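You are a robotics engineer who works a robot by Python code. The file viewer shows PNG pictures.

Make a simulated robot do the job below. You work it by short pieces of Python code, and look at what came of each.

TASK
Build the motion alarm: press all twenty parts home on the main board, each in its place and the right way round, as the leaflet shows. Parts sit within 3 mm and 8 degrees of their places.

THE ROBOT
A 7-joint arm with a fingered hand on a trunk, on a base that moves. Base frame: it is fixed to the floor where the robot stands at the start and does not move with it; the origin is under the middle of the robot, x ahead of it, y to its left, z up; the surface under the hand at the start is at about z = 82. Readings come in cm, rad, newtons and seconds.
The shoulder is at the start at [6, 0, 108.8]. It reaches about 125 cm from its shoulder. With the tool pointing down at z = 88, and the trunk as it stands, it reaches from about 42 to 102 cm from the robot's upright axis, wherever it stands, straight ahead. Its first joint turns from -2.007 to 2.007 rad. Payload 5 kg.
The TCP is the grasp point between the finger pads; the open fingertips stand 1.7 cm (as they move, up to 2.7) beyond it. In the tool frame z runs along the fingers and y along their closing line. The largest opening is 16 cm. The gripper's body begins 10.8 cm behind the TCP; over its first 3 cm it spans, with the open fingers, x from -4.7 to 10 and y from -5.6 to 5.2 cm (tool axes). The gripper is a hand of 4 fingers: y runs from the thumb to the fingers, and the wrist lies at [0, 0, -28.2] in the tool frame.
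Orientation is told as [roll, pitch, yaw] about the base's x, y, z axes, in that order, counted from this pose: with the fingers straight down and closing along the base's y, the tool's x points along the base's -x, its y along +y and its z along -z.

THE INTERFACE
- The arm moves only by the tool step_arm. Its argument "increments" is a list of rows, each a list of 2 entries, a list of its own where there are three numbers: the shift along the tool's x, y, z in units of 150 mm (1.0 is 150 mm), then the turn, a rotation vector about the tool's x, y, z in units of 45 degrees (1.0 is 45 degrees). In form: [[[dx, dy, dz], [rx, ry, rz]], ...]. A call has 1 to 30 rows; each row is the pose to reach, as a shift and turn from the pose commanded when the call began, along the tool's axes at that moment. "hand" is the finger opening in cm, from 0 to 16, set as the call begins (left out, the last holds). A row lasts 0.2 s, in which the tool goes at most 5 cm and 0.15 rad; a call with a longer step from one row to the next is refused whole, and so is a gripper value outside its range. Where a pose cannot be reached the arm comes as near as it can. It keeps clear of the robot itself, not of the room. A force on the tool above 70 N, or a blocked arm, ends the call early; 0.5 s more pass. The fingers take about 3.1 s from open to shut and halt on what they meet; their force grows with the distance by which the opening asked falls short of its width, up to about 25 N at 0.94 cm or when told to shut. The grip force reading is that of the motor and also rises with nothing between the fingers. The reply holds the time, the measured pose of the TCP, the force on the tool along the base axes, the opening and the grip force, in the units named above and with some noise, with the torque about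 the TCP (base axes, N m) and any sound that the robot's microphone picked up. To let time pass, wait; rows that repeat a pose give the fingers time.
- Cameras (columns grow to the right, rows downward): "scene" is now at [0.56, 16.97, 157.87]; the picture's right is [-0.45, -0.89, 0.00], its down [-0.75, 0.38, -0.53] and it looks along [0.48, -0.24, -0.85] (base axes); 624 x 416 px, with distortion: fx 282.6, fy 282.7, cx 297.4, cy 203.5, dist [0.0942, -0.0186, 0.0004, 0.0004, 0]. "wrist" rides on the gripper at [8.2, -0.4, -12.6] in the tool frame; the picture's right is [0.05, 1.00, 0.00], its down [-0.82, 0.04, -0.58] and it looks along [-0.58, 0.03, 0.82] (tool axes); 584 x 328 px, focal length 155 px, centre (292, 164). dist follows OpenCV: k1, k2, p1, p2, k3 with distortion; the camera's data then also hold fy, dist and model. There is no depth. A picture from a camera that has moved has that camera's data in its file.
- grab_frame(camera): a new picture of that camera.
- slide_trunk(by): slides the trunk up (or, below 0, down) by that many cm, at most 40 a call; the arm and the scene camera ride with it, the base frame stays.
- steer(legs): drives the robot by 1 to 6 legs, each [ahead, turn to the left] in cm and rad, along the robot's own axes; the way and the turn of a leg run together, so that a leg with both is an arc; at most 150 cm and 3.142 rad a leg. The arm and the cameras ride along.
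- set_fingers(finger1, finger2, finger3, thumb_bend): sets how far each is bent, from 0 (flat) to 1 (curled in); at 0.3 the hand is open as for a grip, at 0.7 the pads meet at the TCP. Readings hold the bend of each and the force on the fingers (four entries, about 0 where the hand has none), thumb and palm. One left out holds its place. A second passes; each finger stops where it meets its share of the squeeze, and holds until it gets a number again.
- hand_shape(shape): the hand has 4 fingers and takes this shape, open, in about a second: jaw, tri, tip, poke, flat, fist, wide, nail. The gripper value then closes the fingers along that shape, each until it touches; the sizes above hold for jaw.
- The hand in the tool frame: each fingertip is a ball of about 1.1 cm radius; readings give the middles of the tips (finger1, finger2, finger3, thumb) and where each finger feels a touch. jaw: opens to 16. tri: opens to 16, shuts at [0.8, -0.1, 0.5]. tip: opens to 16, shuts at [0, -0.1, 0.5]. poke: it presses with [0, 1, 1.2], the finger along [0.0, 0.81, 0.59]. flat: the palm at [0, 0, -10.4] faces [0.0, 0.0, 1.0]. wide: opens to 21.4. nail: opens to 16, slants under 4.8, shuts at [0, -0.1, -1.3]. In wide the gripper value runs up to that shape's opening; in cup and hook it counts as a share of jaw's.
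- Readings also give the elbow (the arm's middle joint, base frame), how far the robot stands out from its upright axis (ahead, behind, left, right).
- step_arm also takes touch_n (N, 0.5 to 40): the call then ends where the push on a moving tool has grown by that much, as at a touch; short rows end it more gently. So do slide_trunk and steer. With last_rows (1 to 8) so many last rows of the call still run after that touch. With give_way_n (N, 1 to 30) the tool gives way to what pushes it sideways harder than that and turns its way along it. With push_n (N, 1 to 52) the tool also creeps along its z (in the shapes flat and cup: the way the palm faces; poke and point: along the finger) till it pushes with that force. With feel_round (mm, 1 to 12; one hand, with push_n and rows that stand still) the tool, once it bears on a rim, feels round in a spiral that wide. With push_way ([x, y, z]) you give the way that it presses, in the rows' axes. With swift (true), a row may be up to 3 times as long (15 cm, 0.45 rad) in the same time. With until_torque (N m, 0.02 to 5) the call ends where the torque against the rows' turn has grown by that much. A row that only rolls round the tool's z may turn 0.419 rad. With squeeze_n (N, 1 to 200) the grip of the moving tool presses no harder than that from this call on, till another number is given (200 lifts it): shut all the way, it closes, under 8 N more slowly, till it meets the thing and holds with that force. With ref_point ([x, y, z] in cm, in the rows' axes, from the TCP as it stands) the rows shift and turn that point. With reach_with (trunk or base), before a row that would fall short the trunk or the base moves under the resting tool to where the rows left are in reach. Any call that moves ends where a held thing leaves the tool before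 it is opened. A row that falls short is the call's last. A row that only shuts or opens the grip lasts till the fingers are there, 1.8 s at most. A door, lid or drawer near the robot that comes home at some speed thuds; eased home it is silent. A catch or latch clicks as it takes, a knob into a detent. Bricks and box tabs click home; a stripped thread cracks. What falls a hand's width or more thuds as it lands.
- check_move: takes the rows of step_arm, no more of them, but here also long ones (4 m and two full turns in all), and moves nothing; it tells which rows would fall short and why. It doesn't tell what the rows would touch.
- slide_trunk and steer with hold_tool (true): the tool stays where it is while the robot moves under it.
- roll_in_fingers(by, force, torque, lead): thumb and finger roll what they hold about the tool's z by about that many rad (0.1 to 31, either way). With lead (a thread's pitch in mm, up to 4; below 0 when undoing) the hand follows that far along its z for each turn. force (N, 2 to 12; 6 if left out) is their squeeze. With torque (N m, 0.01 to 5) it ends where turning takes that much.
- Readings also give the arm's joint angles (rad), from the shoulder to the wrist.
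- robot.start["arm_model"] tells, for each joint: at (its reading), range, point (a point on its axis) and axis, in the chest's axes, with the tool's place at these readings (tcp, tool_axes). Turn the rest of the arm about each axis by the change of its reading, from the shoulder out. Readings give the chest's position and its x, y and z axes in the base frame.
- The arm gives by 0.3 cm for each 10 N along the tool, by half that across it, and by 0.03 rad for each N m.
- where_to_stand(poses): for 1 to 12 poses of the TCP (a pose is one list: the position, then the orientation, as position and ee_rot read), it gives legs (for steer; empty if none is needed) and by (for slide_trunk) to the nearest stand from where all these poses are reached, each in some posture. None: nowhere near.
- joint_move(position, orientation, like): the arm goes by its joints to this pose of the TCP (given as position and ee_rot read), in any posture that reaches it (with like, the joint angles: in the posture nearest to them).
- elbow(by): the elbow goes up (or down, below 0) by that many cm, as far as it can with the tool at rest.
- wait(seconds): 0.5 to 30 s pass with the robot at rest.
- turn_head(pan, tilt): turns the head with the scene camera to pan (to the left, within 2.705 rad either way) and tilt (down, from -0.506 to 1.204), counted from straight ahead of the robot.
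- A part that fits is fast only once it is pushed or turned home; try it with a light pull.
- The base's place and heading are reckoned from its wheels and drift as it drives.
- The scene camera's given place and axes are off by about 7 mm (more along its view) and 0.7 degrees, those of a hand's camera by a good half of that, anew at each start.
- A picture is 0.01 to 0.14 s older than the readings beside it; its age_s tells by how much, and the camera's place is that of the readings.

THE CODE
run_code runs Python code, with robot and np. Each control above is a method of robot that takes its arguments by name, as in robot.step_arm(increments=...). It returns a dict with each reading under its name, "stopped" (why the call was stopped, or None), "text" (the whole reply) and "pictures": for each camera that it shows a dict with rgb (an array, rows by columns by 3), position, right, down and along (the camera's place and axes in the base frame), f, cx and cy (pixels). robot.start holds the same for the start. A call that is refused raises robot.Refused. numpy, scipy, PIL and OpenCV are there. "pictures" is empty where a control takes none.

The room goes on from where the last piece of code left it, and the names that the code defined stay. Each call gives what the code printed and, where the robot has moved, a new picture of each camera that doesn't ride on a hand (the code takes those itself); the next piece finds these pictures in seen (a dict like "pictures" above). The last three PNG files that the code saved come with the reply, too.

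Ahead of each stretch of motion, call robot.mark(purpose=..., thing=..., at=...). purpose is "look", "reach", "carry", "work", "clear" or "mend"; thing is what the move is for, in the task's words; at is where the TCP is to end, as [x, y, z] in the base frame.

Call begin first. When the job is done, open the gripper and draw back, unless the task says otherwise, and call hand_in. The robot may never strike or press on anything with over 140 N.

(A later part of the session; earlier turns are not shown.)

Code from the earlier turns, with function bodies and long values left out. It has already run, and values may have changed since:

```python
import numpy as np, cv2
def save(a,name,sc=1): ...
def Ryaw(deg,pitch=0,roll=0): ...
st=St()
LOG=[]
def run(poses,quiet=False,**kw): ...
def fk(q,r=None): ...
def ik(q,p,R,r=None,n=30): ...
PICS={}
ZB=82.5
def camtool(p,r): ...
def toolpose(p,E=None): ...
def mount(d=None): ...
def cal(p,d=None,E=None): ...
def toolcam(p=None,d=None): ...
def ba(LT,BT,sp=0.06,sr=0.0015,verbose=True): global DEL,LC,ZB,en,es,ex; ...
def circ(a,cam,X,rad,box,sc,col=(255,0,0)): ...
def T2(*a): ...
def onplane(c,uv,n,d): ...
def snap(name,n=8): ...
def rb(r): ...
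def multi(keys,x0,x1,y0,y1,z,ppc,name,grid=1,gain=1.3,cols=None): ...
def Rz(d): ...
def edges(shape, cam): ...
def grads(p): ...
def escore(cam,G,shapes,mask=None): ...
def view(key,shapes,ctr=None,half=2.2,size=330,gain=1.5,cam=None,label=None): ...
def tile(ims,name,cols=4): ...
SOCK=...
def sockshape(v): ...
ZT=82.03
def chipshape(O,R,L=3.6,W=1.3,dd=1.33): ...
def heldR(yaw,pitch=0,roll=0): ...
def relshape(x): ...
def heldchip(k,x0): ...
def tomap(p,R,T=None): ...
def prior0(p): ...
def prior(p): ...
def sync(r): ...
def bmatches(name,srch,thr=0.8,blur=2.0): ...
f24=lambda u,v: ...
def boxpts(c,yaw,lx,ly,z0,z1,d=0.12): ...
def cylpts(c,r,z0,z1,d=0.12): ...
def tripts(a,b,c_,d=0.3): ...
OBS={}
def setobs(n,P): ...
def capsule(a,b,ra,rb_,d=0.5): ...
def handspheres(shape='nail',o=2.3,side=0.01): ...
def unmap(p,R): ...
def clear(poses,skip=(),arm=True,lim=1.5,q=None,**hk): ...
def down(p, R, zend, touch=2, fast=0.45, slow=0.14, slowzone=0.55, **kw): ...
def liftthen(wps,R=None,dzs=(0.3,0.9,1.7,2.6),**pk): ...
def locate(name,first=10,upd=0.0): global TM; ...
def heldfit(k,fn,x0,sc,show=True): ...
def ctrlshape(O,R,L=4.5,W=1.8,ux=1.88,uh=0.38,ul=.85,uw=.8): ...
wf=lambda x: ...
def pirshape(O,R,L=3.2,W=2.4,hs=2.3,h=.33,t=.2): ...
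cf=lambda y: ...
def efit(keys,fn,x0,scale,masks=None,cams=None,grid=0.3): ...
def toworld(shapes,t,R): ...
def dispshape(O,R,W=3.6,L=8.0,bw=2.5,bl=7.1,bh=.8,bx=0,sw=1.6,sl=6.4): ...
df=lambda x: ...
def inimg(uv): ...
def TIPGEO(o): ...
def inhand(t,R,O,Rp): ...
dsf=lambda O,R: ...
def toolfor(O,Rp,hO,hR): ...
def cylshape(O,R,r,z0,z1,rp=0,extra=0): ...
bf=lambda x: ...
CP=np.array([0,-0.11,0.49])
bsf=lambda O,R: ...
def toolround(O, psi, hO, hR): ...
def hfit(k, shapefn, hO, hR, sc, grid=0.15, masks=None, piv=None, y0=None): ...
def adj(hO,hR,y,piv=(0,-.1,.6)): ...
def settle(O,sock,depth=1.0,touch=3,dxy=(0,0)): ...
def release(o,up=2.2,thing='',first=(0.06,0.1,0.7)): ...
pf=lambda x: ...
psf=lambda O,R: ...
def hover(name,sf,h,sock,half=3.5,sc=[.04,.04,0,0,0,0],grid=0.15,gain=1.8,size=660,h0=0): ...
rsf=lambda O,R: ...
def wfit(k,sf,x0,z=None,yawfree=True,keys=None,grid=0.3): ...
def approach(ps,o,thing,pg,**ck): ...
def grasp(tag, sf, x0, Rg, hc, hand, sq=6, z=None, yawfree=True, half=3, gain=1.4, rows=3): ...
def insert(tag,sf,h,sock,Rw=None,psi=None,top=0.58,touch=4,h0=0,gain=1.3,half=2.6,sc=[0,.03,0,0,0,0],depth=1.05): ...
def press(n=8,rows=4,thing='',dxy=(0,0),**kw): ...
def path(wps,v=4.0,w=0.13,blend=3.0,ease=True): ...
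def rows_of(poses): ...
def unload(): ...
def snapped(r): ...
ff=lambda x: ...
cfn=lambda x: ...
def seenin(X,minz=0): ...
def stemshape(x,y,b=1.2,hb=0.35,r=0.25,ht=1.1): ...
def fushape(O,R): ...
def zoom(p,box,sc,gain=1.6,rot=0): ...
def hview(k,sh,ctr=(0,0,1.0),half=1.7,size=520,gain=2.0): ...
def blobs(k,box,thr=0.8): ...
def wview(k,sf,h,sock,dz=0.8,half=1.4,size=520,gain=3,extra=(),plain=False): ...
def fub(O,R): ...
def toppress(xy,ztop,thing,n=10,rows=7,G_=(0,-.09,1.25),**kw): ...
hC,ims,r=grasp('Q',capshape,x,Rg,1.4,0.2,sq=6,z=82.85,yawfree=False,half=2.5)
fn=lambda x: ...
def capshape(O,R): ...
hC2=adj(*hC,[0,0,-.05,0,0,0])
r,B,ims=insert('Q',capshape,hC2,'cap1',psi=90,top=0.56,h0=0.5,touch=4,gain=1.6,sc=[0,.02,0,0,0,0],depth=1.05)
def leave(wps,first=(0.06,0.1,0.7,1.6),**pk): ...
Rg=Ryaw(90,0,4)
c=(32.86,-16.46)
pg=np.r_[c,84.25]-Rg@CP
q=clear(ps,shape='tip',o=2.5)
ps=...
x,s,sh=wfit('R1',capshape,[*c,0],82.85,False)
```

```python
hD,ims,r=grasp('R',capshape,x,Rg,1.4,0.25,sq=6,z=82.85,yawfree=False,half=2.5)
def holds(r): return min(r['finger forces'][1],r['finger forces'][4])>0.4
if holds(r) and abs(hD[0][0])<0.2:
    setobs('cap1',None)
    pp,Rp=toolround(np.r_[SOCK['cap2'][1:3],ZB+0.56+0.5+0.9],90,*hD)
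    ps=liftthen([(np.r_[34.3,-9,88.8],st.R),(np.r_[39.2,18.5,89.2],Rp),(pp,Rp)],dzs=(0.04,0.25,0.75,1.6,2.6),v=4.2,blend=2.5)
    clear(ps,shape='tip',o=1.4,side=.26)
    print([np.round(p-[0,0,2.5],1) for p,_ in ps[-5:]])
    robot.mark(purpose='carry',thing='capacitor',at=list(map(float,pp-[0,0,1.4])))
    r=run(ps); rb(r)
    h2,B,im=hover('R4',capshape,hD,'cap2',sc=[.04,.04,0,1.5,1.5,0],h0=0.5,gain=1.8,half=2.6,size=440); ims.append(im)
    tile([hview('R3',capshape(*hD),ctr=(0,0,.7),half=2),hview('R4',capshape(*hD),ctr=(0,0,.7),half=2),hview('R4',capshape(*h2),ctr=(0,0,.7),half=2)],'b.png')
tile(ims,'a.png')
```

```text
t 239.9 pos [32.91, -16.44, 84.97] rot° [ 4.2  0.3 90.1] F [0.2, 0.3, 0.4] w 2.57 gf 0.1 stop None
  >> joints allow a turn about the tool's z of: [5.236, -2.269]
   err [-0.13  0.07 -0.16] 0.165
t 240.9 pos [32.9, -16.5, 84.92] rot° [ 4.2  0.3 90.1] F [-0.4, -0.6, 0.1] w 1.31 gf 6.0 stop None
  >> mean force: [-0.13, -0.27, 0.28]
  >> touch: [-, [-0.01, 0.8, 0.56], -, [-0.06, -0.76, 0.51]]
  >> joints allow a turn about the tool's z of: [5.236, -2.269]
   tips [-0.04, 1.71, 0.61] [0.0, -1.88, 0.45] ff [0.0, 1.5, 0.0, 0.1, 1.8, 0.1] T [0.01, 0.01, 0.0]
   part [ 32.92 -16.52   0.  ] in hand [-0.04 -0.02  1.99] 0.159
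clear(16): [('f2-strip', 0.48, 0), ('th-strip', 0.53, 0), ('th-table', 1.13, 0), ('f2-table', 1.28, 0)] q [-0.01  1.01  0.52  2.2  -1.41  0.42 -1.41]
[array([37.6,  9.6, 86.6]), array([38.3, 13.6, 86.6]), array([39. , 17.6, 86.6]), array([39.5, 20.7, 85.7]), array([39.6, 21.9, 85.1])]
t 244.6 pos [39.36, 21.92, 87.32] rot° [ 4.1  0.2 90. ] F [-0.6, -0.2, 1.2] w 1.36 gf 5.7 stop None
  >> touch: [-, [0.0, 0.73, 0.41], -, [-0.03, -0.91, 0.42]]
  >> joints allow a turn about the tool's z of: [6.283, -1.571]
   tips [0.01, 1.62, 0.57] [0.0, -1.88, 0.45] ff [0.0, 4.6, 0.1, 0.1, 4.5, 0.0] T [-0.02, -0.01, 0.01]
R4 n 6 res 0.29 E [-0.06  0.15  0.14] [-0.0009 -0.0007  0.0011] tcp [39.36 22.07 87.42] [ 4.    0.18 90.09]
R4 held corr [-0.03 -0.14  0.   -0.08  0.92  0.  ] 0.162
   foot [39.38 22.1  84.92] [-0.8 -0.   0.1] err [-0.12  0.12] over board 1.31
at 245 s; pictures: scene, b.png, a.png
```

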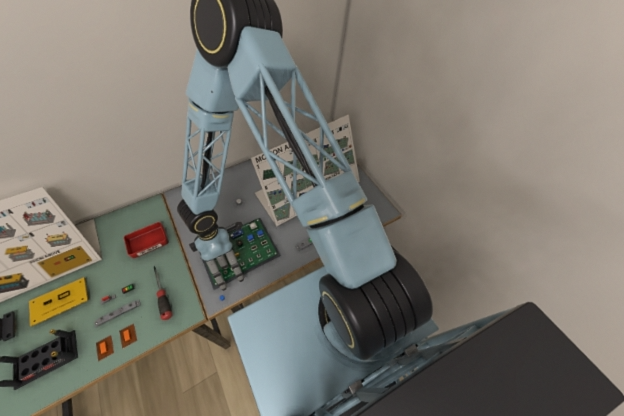

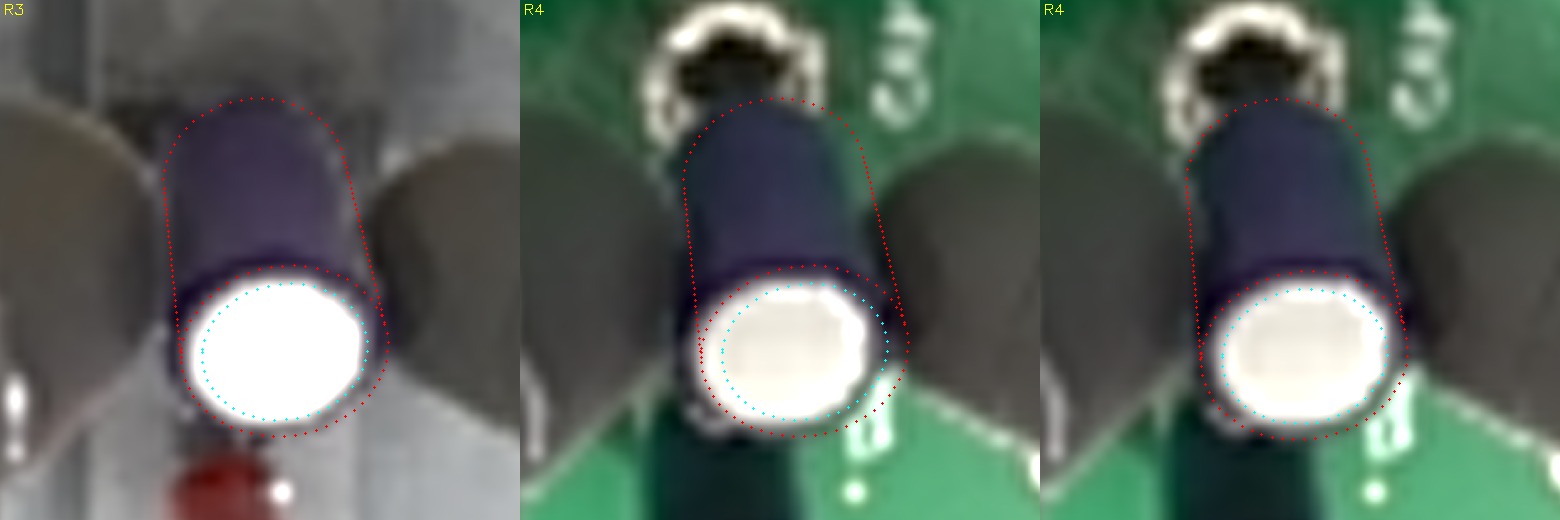

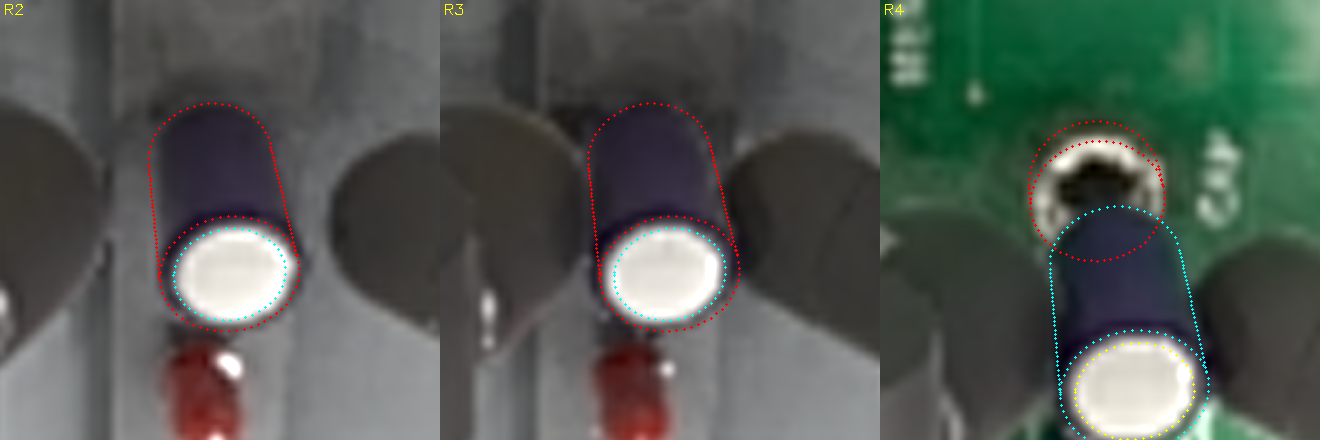

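```python
hD2=adj(*hD,[0,-.15,-.03,0,0,0])
r,B,ims=insert('R',capshape,hD2,'cap2',psi=90,top=0.56,h0=0.5,touch=4,gain=1.6,sc=[0,.002,0,0,0,0],depth=1.05)
tile(ims,'a.png')
```

```text
R5 n 6 res 0.31 E [-0.12  0.07  0.  ] [-0.001  -0.0006  0.0022] tcp [39.56 21.93 87.  ] [ 4.02  0.11 90.13]
R5 held corr [0. 0. 0. 0. 0. 0.] 0.157
   foot [39.59 21.96 84.53] [ 0.2 -0.1  0.1] err [ 0.09 -0.01] over board 0.92
t 247.4 pos [39.42, 21.94, 86.55] rot° [ 4.2  0.5 89.8] F [-0.4, 0.8, 1.5] w 1.35 gf 5.8 stop stopped in row 7: the force on the tool changed by as much as was asked; the commanded pose now lies on the row's line, as far along as the tool got
  >> touch: [-, [0.01, 0.7, 0.53], -, [-0.01, -0.86, 0.29]]
  >> joints allow a turn about the tool's z of: [6.283, -1.571]
  >> stopped in row 7: the force on the tool changed by as much as was asked; the commanded pose now lies on the row's line, as far along as the tool got
   tips [0.01, 1.62, 0.57] [0.0, -1.88, 0.45] ff [0.0, 5.3, 0.2, 0.0, 4.8, 0.1] T [0.02, 0.02, 0.02]
R6 n 5 res 0.16 E [-0.02  0.07 -0.01] [-0.001  -0.0011  0.004 ] tcp [39.52 21.96 86.46] [ 4.13  0.53 90.21]
R6 held corr [0. 0. 0. 0. 0. 0.] 0.148
   foot [39.54 21.98 84.  ] [-0.2  0.   0.1] err [0.04 0.  ] over board 0.38
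at 247 s; pictures: scene, a.png
```

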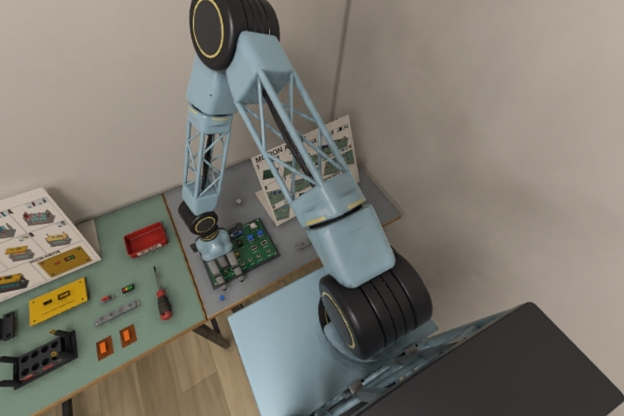

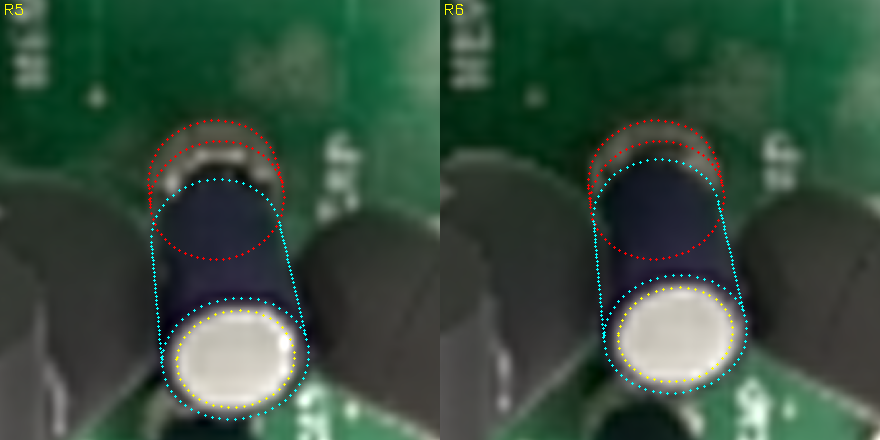

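```python
r=press(7,rows=4,thing='capacitor')
h2,B,im=hover('R7',capshape,hD2,'cap2',sc=[0,.002,0,0,0,0],grid=0,h0=0.5,gain=1.8,half=2.4,size=440)
tile([im],'a.png')
def tershape(O,R,lx=2.2,ly=1.5,h=1.87): return [('box',O,R,lx,ly,0,h)]
LA=seenin([37.7,-36,83]); LB=seenin([74,-12.8,83]); print([(a,b) for a,b,_ in LA]); print([(a,b) for a,b,_ in LB])
tile([view(k,[],ctr=[37.7,-36,83],size=300,half=2.6) for a,k,_ in LA[:15]],'b.png',5)
tile([view(k,[],ctr=[74,-12.8,83],size=300,half=2.6) for a,k,_ in LB[:15]],'c.png',5)
```

```text
t 248.3 pos [39.58, 21.86, 86.45] rot° [ 4.2  0.3 89.8] F [-1.7, 1.4, 5.0] w 1.36 gf 6.5 stop None
  >> mean force: [-1.39, 1.15, 4.46]
  >> touch: [-, [0.01, 0.82, 0.54], -, [0.02, -0.84, 0.38]]
  >> joints allow a turn about the tool's z of: [6.283, -1.571]
   tips [0.01, 1.62, 0.57] [0.01, -1.94, 0.28] ff [0.1, 6.5, 0.0, 0.1, 4.6, 0.0] T [0.02, 0.06, 0.01]
R7 n 6 res 0.45 E [-0.1   0.1   0.05] [-0.0006 -0.0001  0.0014] tcp [39.57 21.92 86.42] [ 4.18  0.43 90.05]
R7 held corr [0. 0. 0. 0. 0. 0.] 0.157
   foot [39.6  21.94 83.95] [-0.1  0.1 -0. ] err [ 0.09 -0.04] over board 0.33
[(29.3, 'C4'), (29.5, 'C3'), (29.8, 'E4'), (30.1, 'E5'), (31.1, 'C2'), (32.3, 'E3'), (34.6, 'N2'), (34.6, 'N3'), (35.3, 'C1'), (35.4, 'W1'), (37.4, 'N1'), (41.0, 'N7'), (41.1, 'N6'), (41.5, 'M7'), (41.7, 'M6'), (41.9, 'N5'), (42.7, 'N4'), (43.0, 'M5'), (44.6, 'H3'), (44.6, 'H5'), (45.1, 'H2'), (45.3, 'H4'), (45.6, 'K6'), (46.2, 'H1'), (46.3, 'K5'), (47.4, 'K4'), (47.7, 'F3'), (47.8, 'F5'), (48.1, 'F2'), (48.5, 'F4'), (48.7, 'M2'), (48.7, 'M3'), (49.5, 'F1'), (49.9, 'M4'), (50.3, 'D4'), (50.4, 'D3'), (50.5, 'D6'), (50.7, 'D2'), (51.2, 'M1'), (51.3, 'D5'), (53.9, 'D7'), (54.3, 'D1'), (58.9, 'E2'), (73.8, 'E1')]
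[(10.7, 'I2'), (10.7, 'I3'), (12.8, 'I4'), (13.5, 'I1'), (17.0, 'K2'), (17.2, 'K3'), (17.8, 'G1'), (18.3, 'E5'), (18.4, 'G16'), (18.5, 'E4'), (18.8, 'K1'), (20.6, 'E3'), (24.5, 'M2'), (24.5, 'M3'), (25.8, 'M4'), (26.8, 'M1'), (30.1, 'L1'), (30.6, 'M7'), (30.9, 'M6'), (31.0, 'M5'), (31.0, 'N7'), (31.1, 'N6'), (31.5, 'N4'), (31.9, 'N5'), (32.5, 'C3'), (32.6, 'C4'), (32.9, 'H3'), (32.9, 'J4'), (33.0, 'H5'), (33.0, 'J5'), (33.1, 'J2'), (33.1, 'J3'), (33.5, 'H2'), (33.7, 'H4'), (33.8, 'J6'), (34.0, 'C2'), (34.4, 'J1'), (34.5, 'H1'), (36.6, 'F3'), (36.8, 'F5'), (37.0, 'F2'), (37.2, 'E2'), (37.3, 'K4'), (37.5, 'F4'), (37.9, 'K6'), (38.3, 'F1'), (38.5, 'C1'), (38.6, 'K5'), (39.1, 'D4'), (39.2, 'D3'), (39.5, 'D6'), (39.6, 'D2'), (40.1, 'D5'), (41.6, 'L2'), (41.7, 'B1'), (41.7, 'D1'), (42.5, 'D7'), (43.2, 'L3'), (44.9, 'W0'), (57.2, 'W1'), (62.4, 'E1')]
at 248 s; pictures: scene, a.png, b.png, c.png
```

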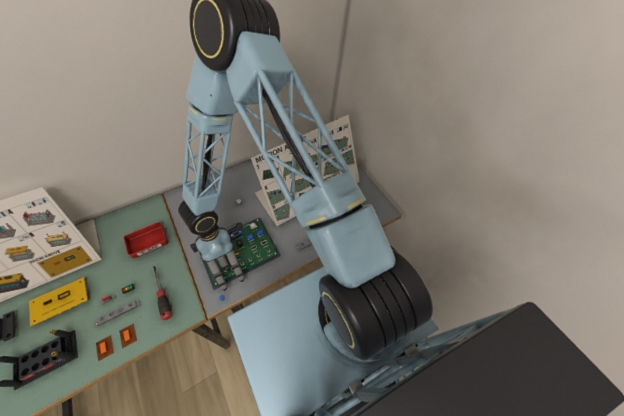

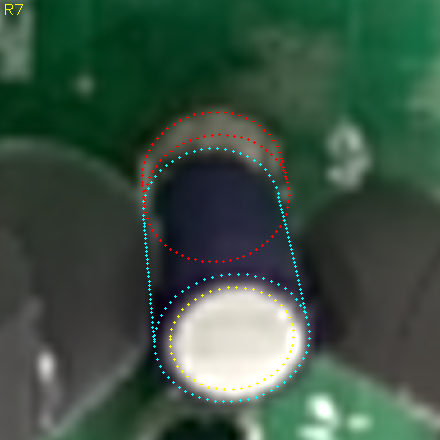

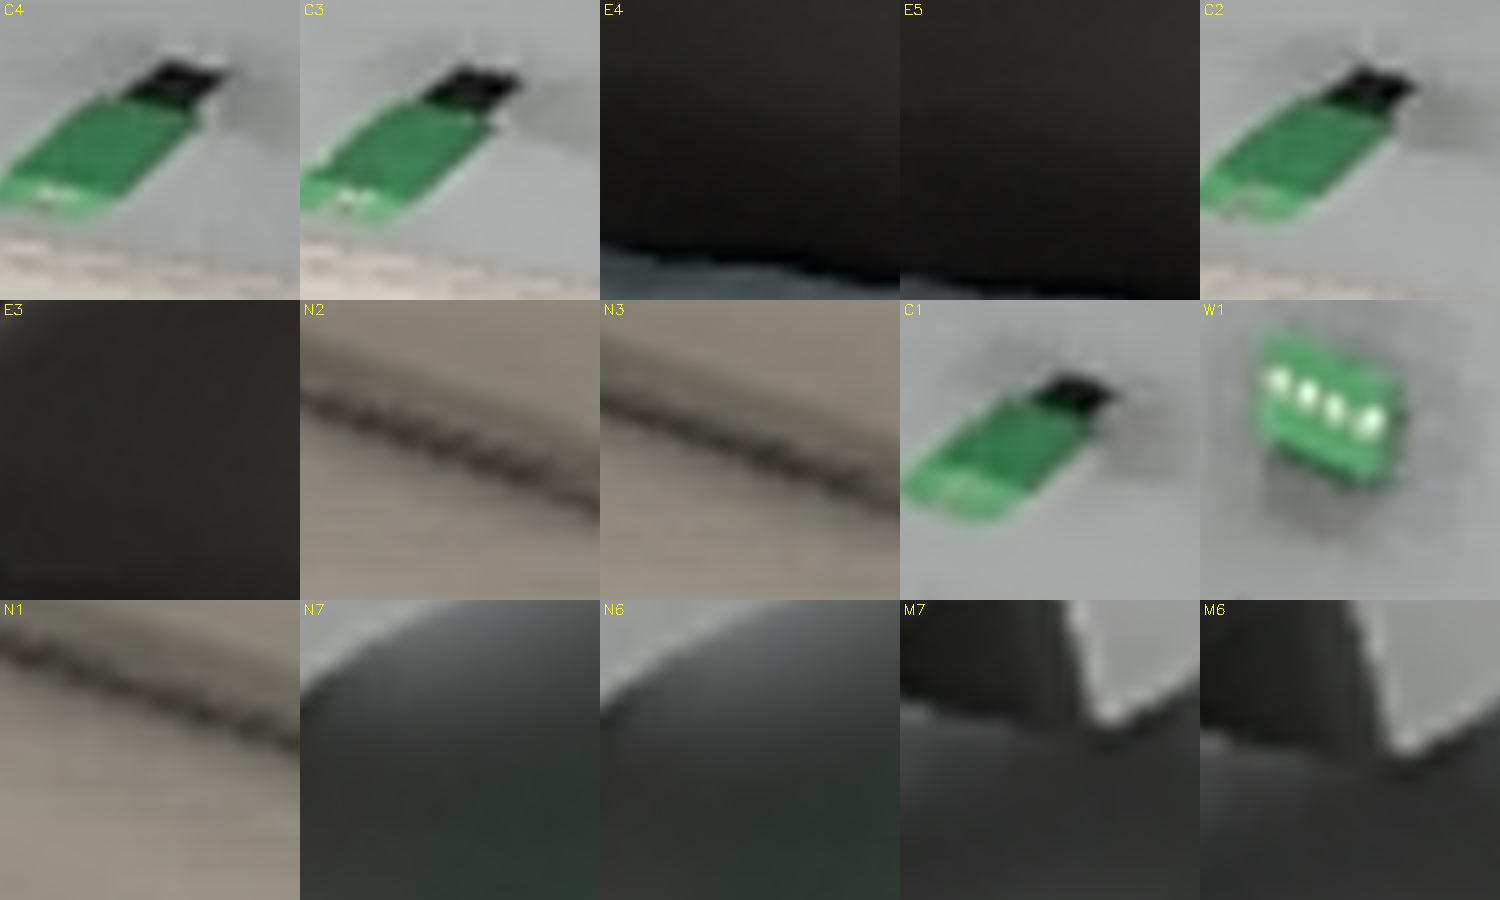

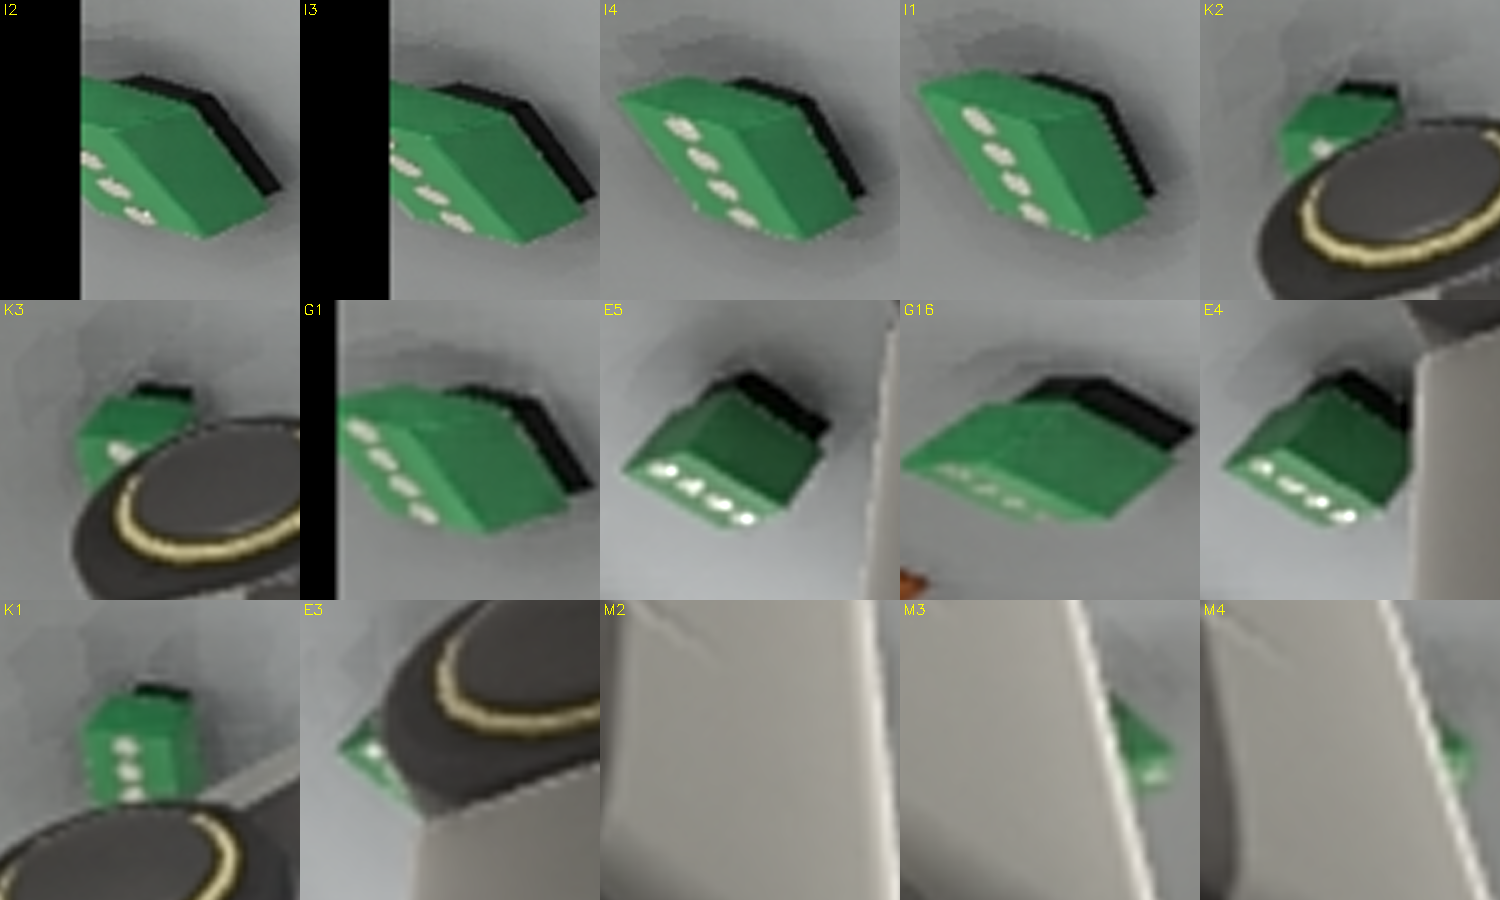

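```python
unload()
r=press(7,rows=4,thing='capacitor',dxy=(-0.13,0.09))
h2,B,im=hover('R8',capshape,hD2,'cap2',sc=[0,.002,0,0,0,0],grid=0,h0=0.5,gain=1.8,half=2.4,size=440)
tile([im],'a.png')
```

```text
t 249.5 pos [39.49, 21.86, 85.97] rot° [ 4.1  0.5 90. ] F [-1.2, 0.9, 5.3] w 1.36 gf 5.8 stop None
  >> mean force: [0.19, 0.56, 1.28]
  >> touch: [-, [0.03, 0.86, 0.49], -, [0.03, -0.8, 0.37]]
  >> joints allow a turn about the tool's z of: [6.283, -1.571]
  >> heard: snap
   tips [0.01, 1.62, 0.57] [0.01, -1.94, 0.28] ff [0.0, 6.1, 0.0, 0.0, 5.4, 0.0] T [-0.01, 0.02, 0.03]
R8 n 4 res 0.16 E [-0.09  0.13  0.02] [ 0.0003 -0.0002  0.0016] tcp [39.48 22.01 85.96] [ 4.08  0.49 90.15]
R8 held corr [0. 0. 0. 0. 0. 0.] 0.149
   foot [39.51 22.03 83.49] [-0.2 -0.   0.1] err [0.   0.06] over board -0.13
at 250 s; pictures: scene, a.png
```

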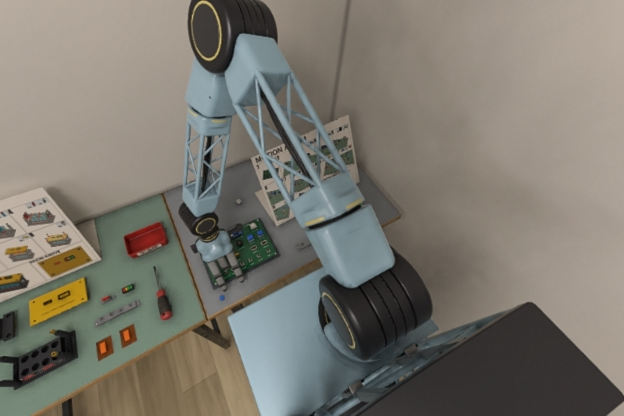

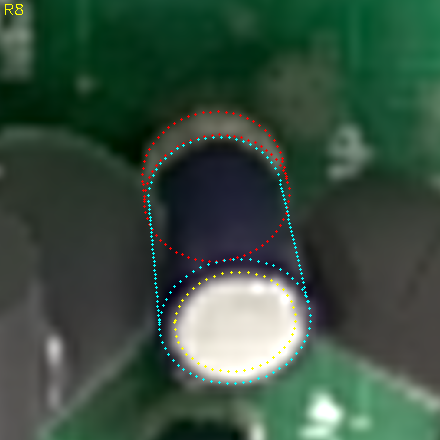

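```python
setobs('capB',cylpts(SOCK['cap2'][1:3],.75,ZB+.5,86.6))
def ts(O,R,lx,ly,h,px,py,ph): return [('box',O,R,lx,ly,ph,h),('box',O,R,px,py,0,ph)]
ks=['I1','I4','G1','E5','E4','G16']
fn=lambda x:ts(np.array([x[0],x[1],ZT]),Rz(x[2]),*x[3:])
x=[74,-12.8,-12,2.2,1.4,1.9,1.8,0.9,.55]
for it in range(2): x,s=efit(ks,fn,x,[.05,.05,1.5,.05,.05,.05,.05,.05,.03],grid=.3 if it==0 else 0); print(np.round(x,3),s)
TB=x.copy(); ims=[view(k,fn(x),ctr=[x[0],x[1],83],size=380,half=2.6) for k in ks]
def tershape(O,R): return ts(O,R,*TB[3:])
ks=['W1','C1','C2','C4']; fn=lambda x:tershape(np.array([x[0],x[1],ZT]),Rz(x[2]))
best=max((efit(ks,fn,[37.7,-36,a],[.06,.06,2],grid=.45) for a in(65,72,79)),key=lambda a:a[1]); print(best); TA=best[0]
ims+=[view(k,fn(TA),ctr=[TA[0],TA[1],83],size=380,half=2.8) for k in ks]
tile(ims,'a.png',4)
```

```text
[ 74.108 -12.713 -12.47    2.015   1.309   1.76    1.788   0.821   0.56 ] 0.09078599082974013
[ 74.105 -12.696 -12.709   1.947   1.28    1.746   1.799   0.787   0.56 ] 0.10263315264095005
(array([ 37.20105347, -36.06571413,  72.31253978]), np.float64(0.10876475224998934))
at 250 s; pictures: a.png
```

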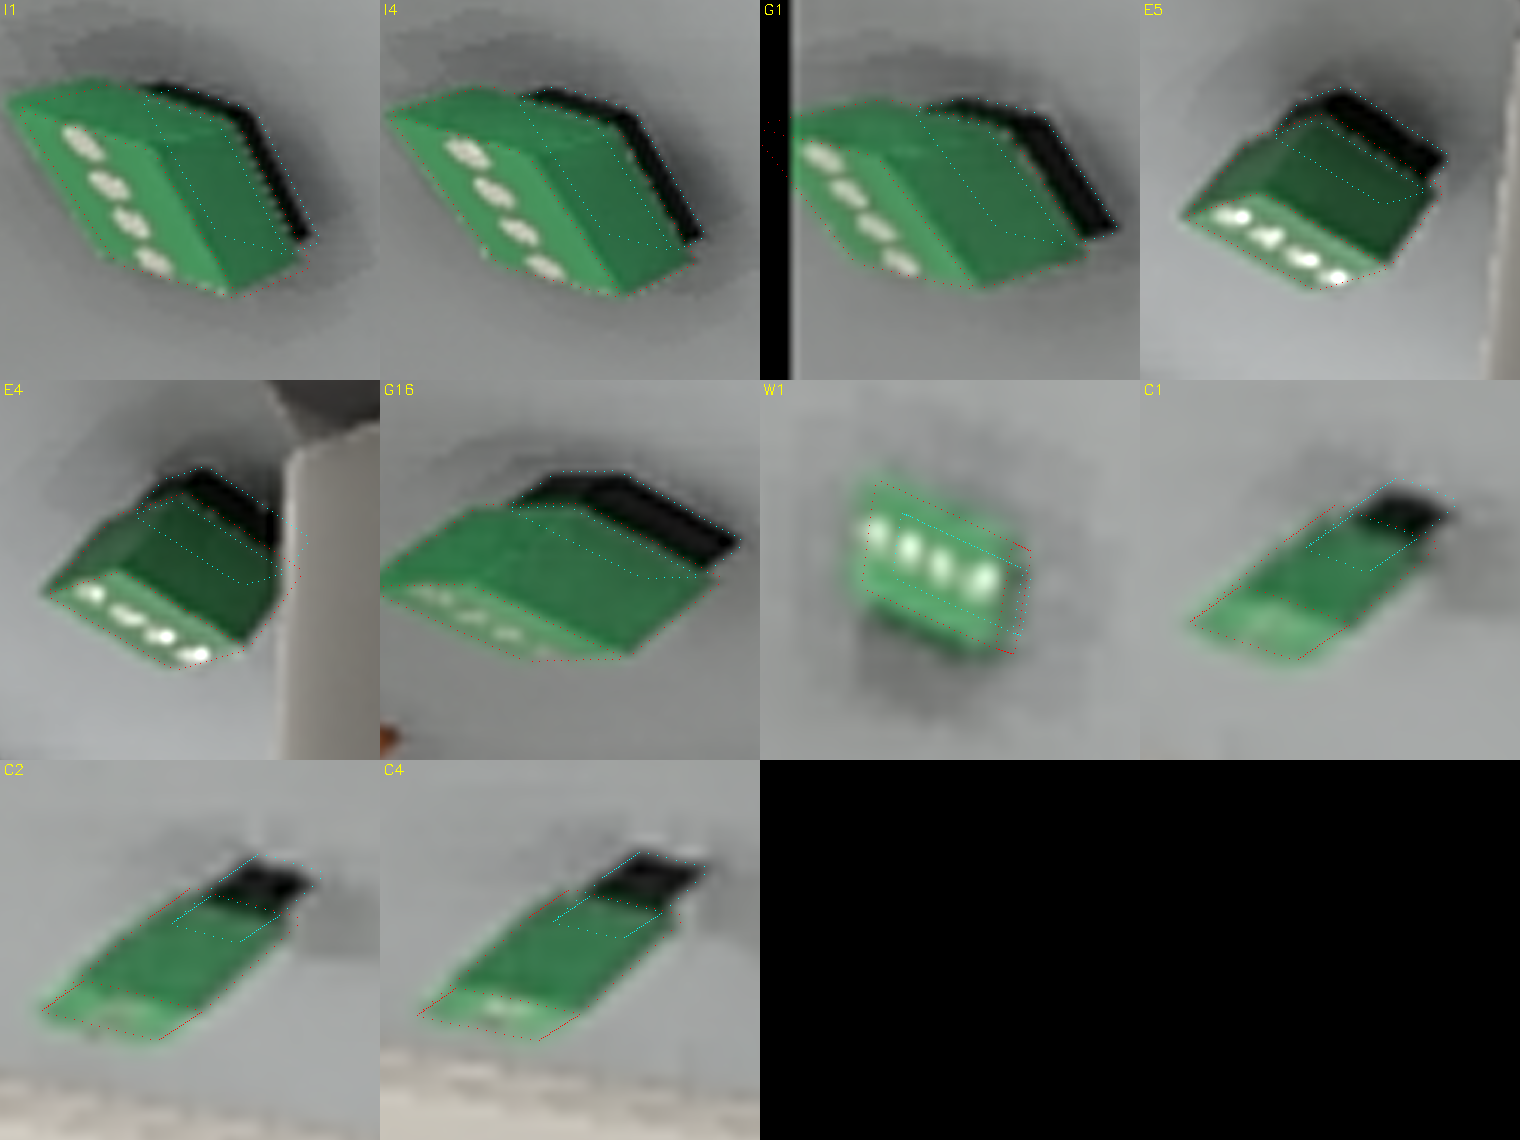

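```python
for n in('rel1','rel2','buz','pir','ctrl','disp','chip1'): d=OBS[n].data; print(n,np.round(d.min(0),2),np.round(d.max(0),2))
for l in LOG[-22:]: print(round(l['time'],1) if 'time' in l else '',l['fingertips'][0],l['finger forces'][1],end=' | ')
print()
for sock in('ter1','ter2'):
  for psi,roll in((91,3.5),(91,0),(-89,3.5),(-89,7)):
    for f,hc in((0.3,1.85),(0,1.85)):
        R=Ryaw(psi,0,roll); p=np.r_[SOCK[sock][1:3],ZB+f+hc]-R@CP; print(sock,psi,roll,f,end=' '); clear([(p,R)],shape='tip',o=1.1,side=0.01,arm=False,lim=0.5)
```

```text
rel1 [42.73  9.25 83.61] [44.27 11.15 85.72]
rel2 [42.88  5.2  83.61] [44.42  7.1  85.72]
buz [42.34 13.52 83.61] [44.56 15.74 85.35]
pir [46.75  5.68 83.61] [49.21  8.92 85.85]
ctrl [46.83 11.8  83.61] [48.91 16.46 84.85]
disp [45.59 18.86 83.61] [49.33 26.92 85.25]
chip1 [42.47 22.99 83.61] [44.03 26.61 84.32]
 [3.01, 12.42, -1.56] 0.1 |  [3.01, 12.42, -1.56] 1.8 |  [2.96, 9.39, 0.41] 5.7 |  [2.96, 9.39, 0.41] 5.7 |  [2.96, 9.39, 0.41] 6.6 |  [2.96, 9.39, 0.41] 7.6 |  [3.07, 10.76, -0.34] 0.0 |  [3.02, 11.04, -0.48] 9.3 |  [2.96, 12.29, -1.38] 0.0 |  [2.96, 12.29, -1.38] 0.1 |  [2.96, 12.29, -1.38] 0.8 |  [3.01, 9.81, 0.3] 4.3 |  [3.01, 9.81, 0.3] 4.4 |  [3.01, 9.81, 0.3] 5.0 |  [2.97, 12.41, -1.59] 0.0 |  [2.97, 12.41, -1.59] 0.1 |  [2.97, 12.41, -1.59] 1.5 |  [2.99, 9.46, 0.42] 4.6 |  [2.99, 9.46, 0.42] 4.5 |  [2.99, 9.46, 0.42] 5.3 |  [2.99, 9.46, 0.42] 6.5 |  [2.99, 9.46, 0.42] 6.1 | 
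ter1 91 3.5 0.3 clear(1): [('th-rel1', -0.13, 0)] q 
ter1 91 3.5 0 clear(1): [('th-rel1', -0.31, 0), ('th-s_ter1', 0.45, 0)] q 
ter1 91 0 0.3 clear(1): [('th-rel1', -0.03, 0)] q 
ter1 91 0 0 clear(1): [('th-rel1', -0.2, 0), ('f2-s_ter1', 0.47, 0)] q 
ter1 -89 3.5 0.3 clear(1): [('f2-rel1', -0.1, 0)] q 
ter1 -89 3.5 0 clear(1): [('f2-rel1', -0.3, 0), ('th-s_ter1', 0.45, 0)] q 
ter1 -89 7 0.3 clear(1): [('f2-rel1', 0.03, 0)] q 
ter1 -89 7 0 clear(1): [('f2-rel1', -0.16, 0), ('th-s_ter1', 0.37, 0)] q 
ter2 91 3.5 0.3 clear(1): [('th-rel2', -0.07, 0)] q 
ter2 91 3.5 0 clear(1): [('th-rel2', -0.25, 0), ('th-s_ter2', 0.45, 0)] q 
ter2 91 0 0.3 clear(1): [('th-rel2', 0.04, 0)] q 
ter2 91 0 0 clear(1): [('th-rel2', -0.13, 0), ('f2-s_ter2', 0.47, 0)] q 
ter2 -89 3.5 0.3 clear(1): [('f2-rel2', -0.04, 0)] q 
ter2 -89 3.5 0 clear(1): [('f2-rel2', -0.24, 0), ('th-s_ter2', 0.45, 0)] q 
ter2 -89 7 0.3 clear(1): [('f2-rel2', 0.09, 0)] q 
ter2 -89 7 0 clear(1): [('f2-rel2', -0.1, 0), ('th-s_ter2', 0.37, 0)] q
at 250 s; pictures: none, as the robot has not moved
```

```python
setobs('terA',boxpts(TA[:2],74,1.95,1.28,ZT,83.8)); setobs('terB',boxpts(TB[:2],TB[2],1.95,1.28,ZT,83.8))
unload()
Rg=Ryaw(74,0,0); pg=np.r_[TA[:2],ZT+1.8]-Rg@CP
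ps=leave([(np.r_[39.4,18,88.7],st.R),(np.r_[37.4,-30,88.2],Rg),(pg+[0,0,2.3],Rg)],first=(0.2,0.4,1.0,1.9),v=4.6,blend=3)
q=clear(ps,shape='tip',o=2.4); clear([(pg,Rg)],shape='tip',o=2.4,q=q)
print(robot.check_move(increments=rows_of([ps[8],ps[-1],(pg,Rg)]))['text'])
```

```text
clear(18): [('th-chip2', 0.24, 0), ('th-chip1', 0.4, 0), ('th-s_chip2', 0.45, 0), ('th-capB', 0.45, 0), ('f2-capB', 0.49, 0), ('th-s_chip1', 0.56, 0), ('th-board', 0.63, 0), ('f2-s_ledY', 0.74, 0), ('f2-board', 0.85, 0), ('th-s_cap2', 0.85, 0), ('f2-s_cap2', 0.97, 0), ('f2-s_ledG', 1.01, 0), ('th-rel1', 1.46, 6)] q [ 0.54  0.96 -0.24  2.09 -2.03 -0.22 -1.5 ]
clear(1): [('th-terA', 0.52, 0), ('f2-table', 0.59, 0), ('f2-terA', 0.65, 0), ('th-table', 0.71, 0)] q [ 0.58  1.   -0.19  2.07 -2.01 -0.18 -1.54]
every row is in reach
fingertips at the last pose, as now bent (base frame): [[26.6, -36.3, 83.8], [35.1, -35.7, 83.6], [28.3, -30.6, 83.8], [38.4, -36.7, 83.9]]
at 250 s; pictures: scene
```

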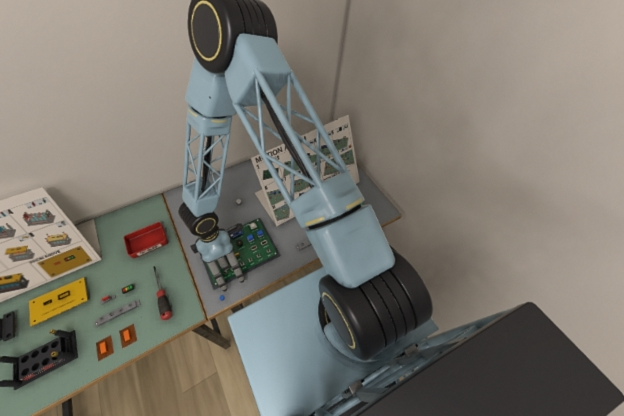

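```python
last=None
for l in LOG:
    p=np.array(l['position'])
    if last is None or np.linalg.norm(p-last)>6: print(np.round(p,1),round(np.degrees(l['ee_rot'][2])),l['elbow'],l['joint angles'])
    last=p
q=np.array(st.r['joint angles'])
for p,R in ps[3::2]+[ps[-1]]:
    q,e=ik(q,*unmap(p,R)); print(np.round(p,1),np.round(fk(q)[2][3],1),np.round(q,2))
```

```text
[ 63.4 -23.6 116. ] 0 [20.82, -10.0, 155.85] [0.703, 0.281, 0.384, 1.658, -0.11, 1.223, -1.866]
[ 56.7 -21.2 108.7] 4 [-6.65, -36.24, 143.46] [1.639, 0.796, 1.468, 2.276, 0.56, -0.318, -2.927]
[ 52.2 -21.4 102.6] 4 [-1.16, -19.69, 154.22] [1.386, 0.387, 1.035, 2.239, 0.625, 0.059, -2.745]
[ 49.  -21.7  95.5] 4 [-1.1, -26.73, 150.46] [1.422, 0.543, 1.045, 2.342, 0.312, -0.124, -2.555]
[48.  15.9 94.9] -10 [15.53, 1.58, 152.49] [-0.009, 0.422, 0.328, 1.967, -0.192, 0.784, -0.958]
[58.3 15.5 89. ] -54 [24.09, 4.81, 146.48] [-0.127, 0.634, 0.14, 1.723, -0.108, 0.792, -0.319]
[43.6 25.2 87.6] -90 [16.12, 12.1, 150.63] [-0.461, 0.501, -0.012, 2.012, 0.014, 0.644, 0.435]
[ 68.7 -28.3 114.2] 180 [36.51, -6.18, 166.75] [0.11, 0.773, -0.41, 1.517, 0.36, 0.929, 0.934]
[ 71.  -30.8  85.1] 144 [47.06, -8.33, 145.84] [0.127, 1.248, -0.435, 1.325, 0.606, 0.705, 1.431]
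[44.7 19.4 86.6] -91 [37.93, 16.95, 160.54] [-0.421, 0.922, -0.009, 2.166, -0.028, 0.042, 0.45]
[49.9 19.5 91.1] -66 [37.56, 12.25, 163.29] [-0.316, 0.857, 0.066, 2.077, -0.243, 0.211, 0.176]
[73.6 19.1 87.9] 1 [47.07, 0.98, 149.58] [0.012, 1.178, 0.428, 1.408, -0.639, 0.693, -0.915]
[48.1 14.2 86.1] -89 [40.32, 12.18, 160.01] [-0.291, 0.941, -0.002, 2.117, 0.007, 0.084, 0.257]
[52.9 13.1 90.8] -62 [39.11, 7.44, 163.03] [-0.182, 0.866, 0.072, 2.051, -0.229, 0.232, -0.042]
[77.3  7.4 87.7] 5 [46.13, -5.43, 151.62] [0.14, 1.127, 0.339, 1.532, -0.738, 0.391, -1.014]
[47.3 23.2 88. ] 4 [32.11, 26.27, 160.58] [-0.702, 0.922, -0.23, 2.204, -0.518, -0.197, -0.55]
[72.  -2.2 86.4] -6 [44.92, -11.15, 151.19] [0.262, 1.141, 0.319, 1.518, -0.461, 0.559, -1.196]
[43.5 15.  87.4] -89 [39.1, 13.2, 161.74] [-0.332, 0.904, 0.005, 2.257, 0.243, -0.073, 0.073]
[64.6 18.1 86.4] -139 [40.37, 20.41, 154.04] [-0.497, 1.084, -0.3, 1.672, 0.593, 0.482, 0.665]
[47.8  7.4 87.1] -89 [40.98, 6.45, 161.07] [-0.157, 0.918, -0.007, 2.161, 0.211, 0.073, -0.073]
[57.9 28.8 86.8] -176 [31.11, 33.79, 152.8] [-0.859, 1.115, -0.504, 1.737, 0.864, 0.539, 1.323]
[43.3  6.2 87.2] -91 [40.66, 5.46, 161.72] [-0.133, 0.908, 0.017, 2.299, 0.204, -0.113, -0.045]
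[71.  26.9 86.8] 101 [48.05, 0.46, 143.91] [0.037, 1.307, 0.681, 1.34, -0.92, 0.876, -2.438]
[43.6 10.4 86.9] 90 [42.07, -0.88, 160.17] [0.045, 0.944, 0.291, 2.213, -1.29, 0.237, -1.726]
[ 38.2 -13.9  87. ] 90 [38.05, -15.76, 161.31] [0.384, 0.908, 0.065, 2.307, -1.819, 0.075, -1.669]
[39.3 17.5 87.1] 90 [43.2, -0.54, 157.92] [0.051, 0.998, 0.48, 2.257, -1.576, 0.38, -1.323]
[32.7 -6.6 87.6] 90 [37.41, -19.76, 159.99] [0.504, 0.949, 0.319, 2.454, -2.096, 0.321, -1.323]
[39.1 25.8 87.6] 90 [43.89, 3.49, 155.99] [-0.03, 1.045, 0.588, 2.173, -1.424, 0.483, -1.361]
[ 32.6 -16.4  87.4] 90 [33.71, -24.25, 161.14] [0.616, 0.92, 0.183, 2.393, -2.098, 0.199, -1.538]
[39.4 21.9 87.3] 90 [43.63, 1.86, 157.39] [0.002, 1.019, 0.534, 2.206, -1.443, 0.433, -1.384]
[39.5 22.  87.7] [ 43.5   2.  157.4] [-0.    1.02  0.54  2.2  -1.42  0.44 -1.4 ]
[39.3 15.  88.7] [ 42.2  -2.2 159.7] [ 0.09  0.96  0.48  2.28 -1.51  0.38 -1.4 ]
[38.9  5.8 88.6] [ 40.8  -7.1 161.2] [ 0.2   0.92  0.36  2.35 -1.72  0.29 -1.31]
[38.5 -3.4 88.5] [ 38.8 -13.2 161.9] [ 0.34  0.9   0.27  2.37 -1.9   0.23 -1.28]
[ 38.1 -12.6  88.4] [ 36.2 -18.4 162.4] [ 0.47  0.89  0.18  2.35 -1.98  0.16 -1.34]
[ 37.7 -21.7  88.3] [ 34.6 -21.1 162.7] [ 0.53  0.88  0.03  2.29 -2.01  0.03 -1.42]
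[ 37.4 -30.9  87.9] [ 34.7 -22.4 161.5] [ 0.54  0.91 -0.15  2.18 -2.04 -0.13 -1.46]
[ 37.1 -36.   86.6] [ 35.2 -23.9 159.5] [ 0.56  0.96 -0.22  2.09 -2.08 -0.21 -1.47]
[ 37.1 -36.   86.6] [ 35.2 -23.9 159.5] [ 0.56  0.96 -0.22  2.09 -2.08 -0.21 -1.47]
at 250 s; pictures: none, as the robot has not moved
```

```python
robot.mark(purpose='reach',thing='terminal block',at=list(map(float,pg)))
r=run(ps,hand=2.35); print(r['elbow'])
p=snap('S1'); x,s,sh=wfit('S1',tershape,[*TA[:2],74],grid=0.45); print(x,s)
save(cv2.resize(p['rgb'],None,fx=2,fy=2,interpolation=cv2.INTER_CUBIC),'b.png')
tile([view('S1',sh,ctr=[x[0],x[1],83.2],size=500,half=2.6)],'a.png')
```

```text
t 253.6 pos [36.44, -36.26, 86.58] rot° [ 0.2 -0.1 73.7] F [-0.8, 0.0, 0.2] w 2.42 gf 0.0 stop None
  >> joints allow a turn about the tool's z of: [4.712, -2.269]
[35.58, -23.45, 159.18]
[ 36.81899908 -36.13826509  74.31459003] 0.069287739991284
at 254 s; pictures: scene, b.png, a.png
```

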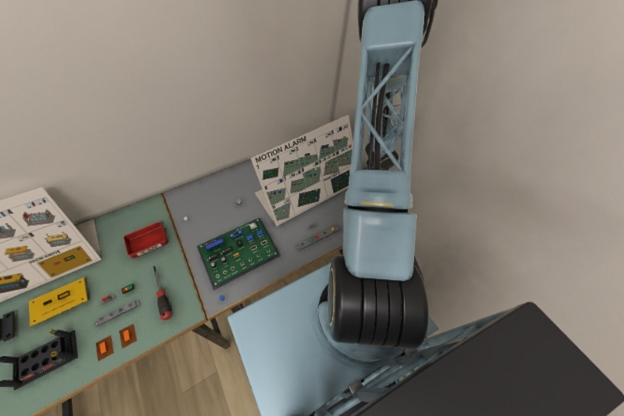

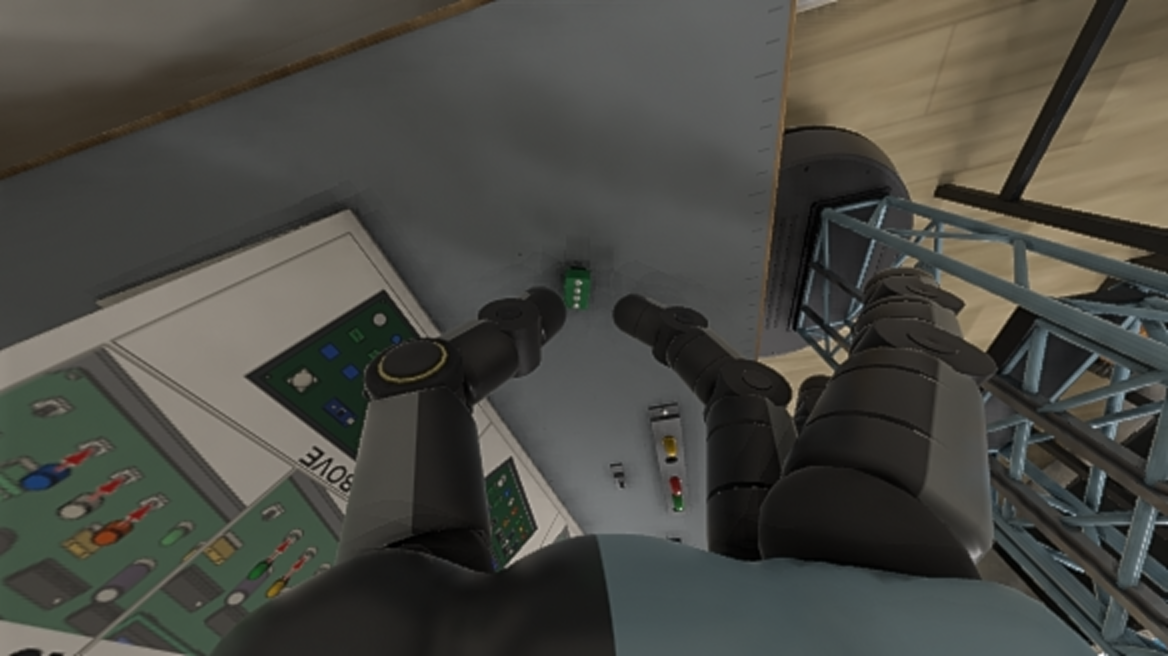

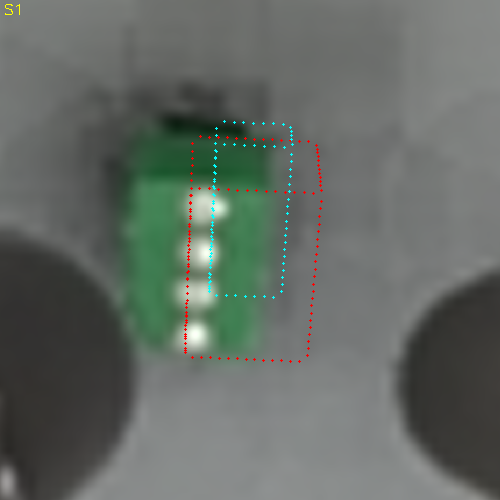

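```python
def tershape(O,R): return [('box',O,R,1.96,1.32,.56,1.75),('box',O,R,1.8,.8,0,.56)]+[('circ',O+R@[a,0,0],R,0.17,1.77) for a in(-.72,-.24,.24,.72)]
x,s,sh=wfit('S1',tershape,[37.35,-36.35,74.5],grid=0.225); print(x,s,toolpose(PICS['S1'])[0])
tile([view('S1',sh,ctr=[x[0],x[1],83.2],size=600,half=2.2)],'a.png')
```

```text
[ 37.32357748 -36.33297587  73.25780662] 0.0901927808013152 [ 36.6638793  -36.2458176   86.46128934]
at 254 s; pictures: a.png
```

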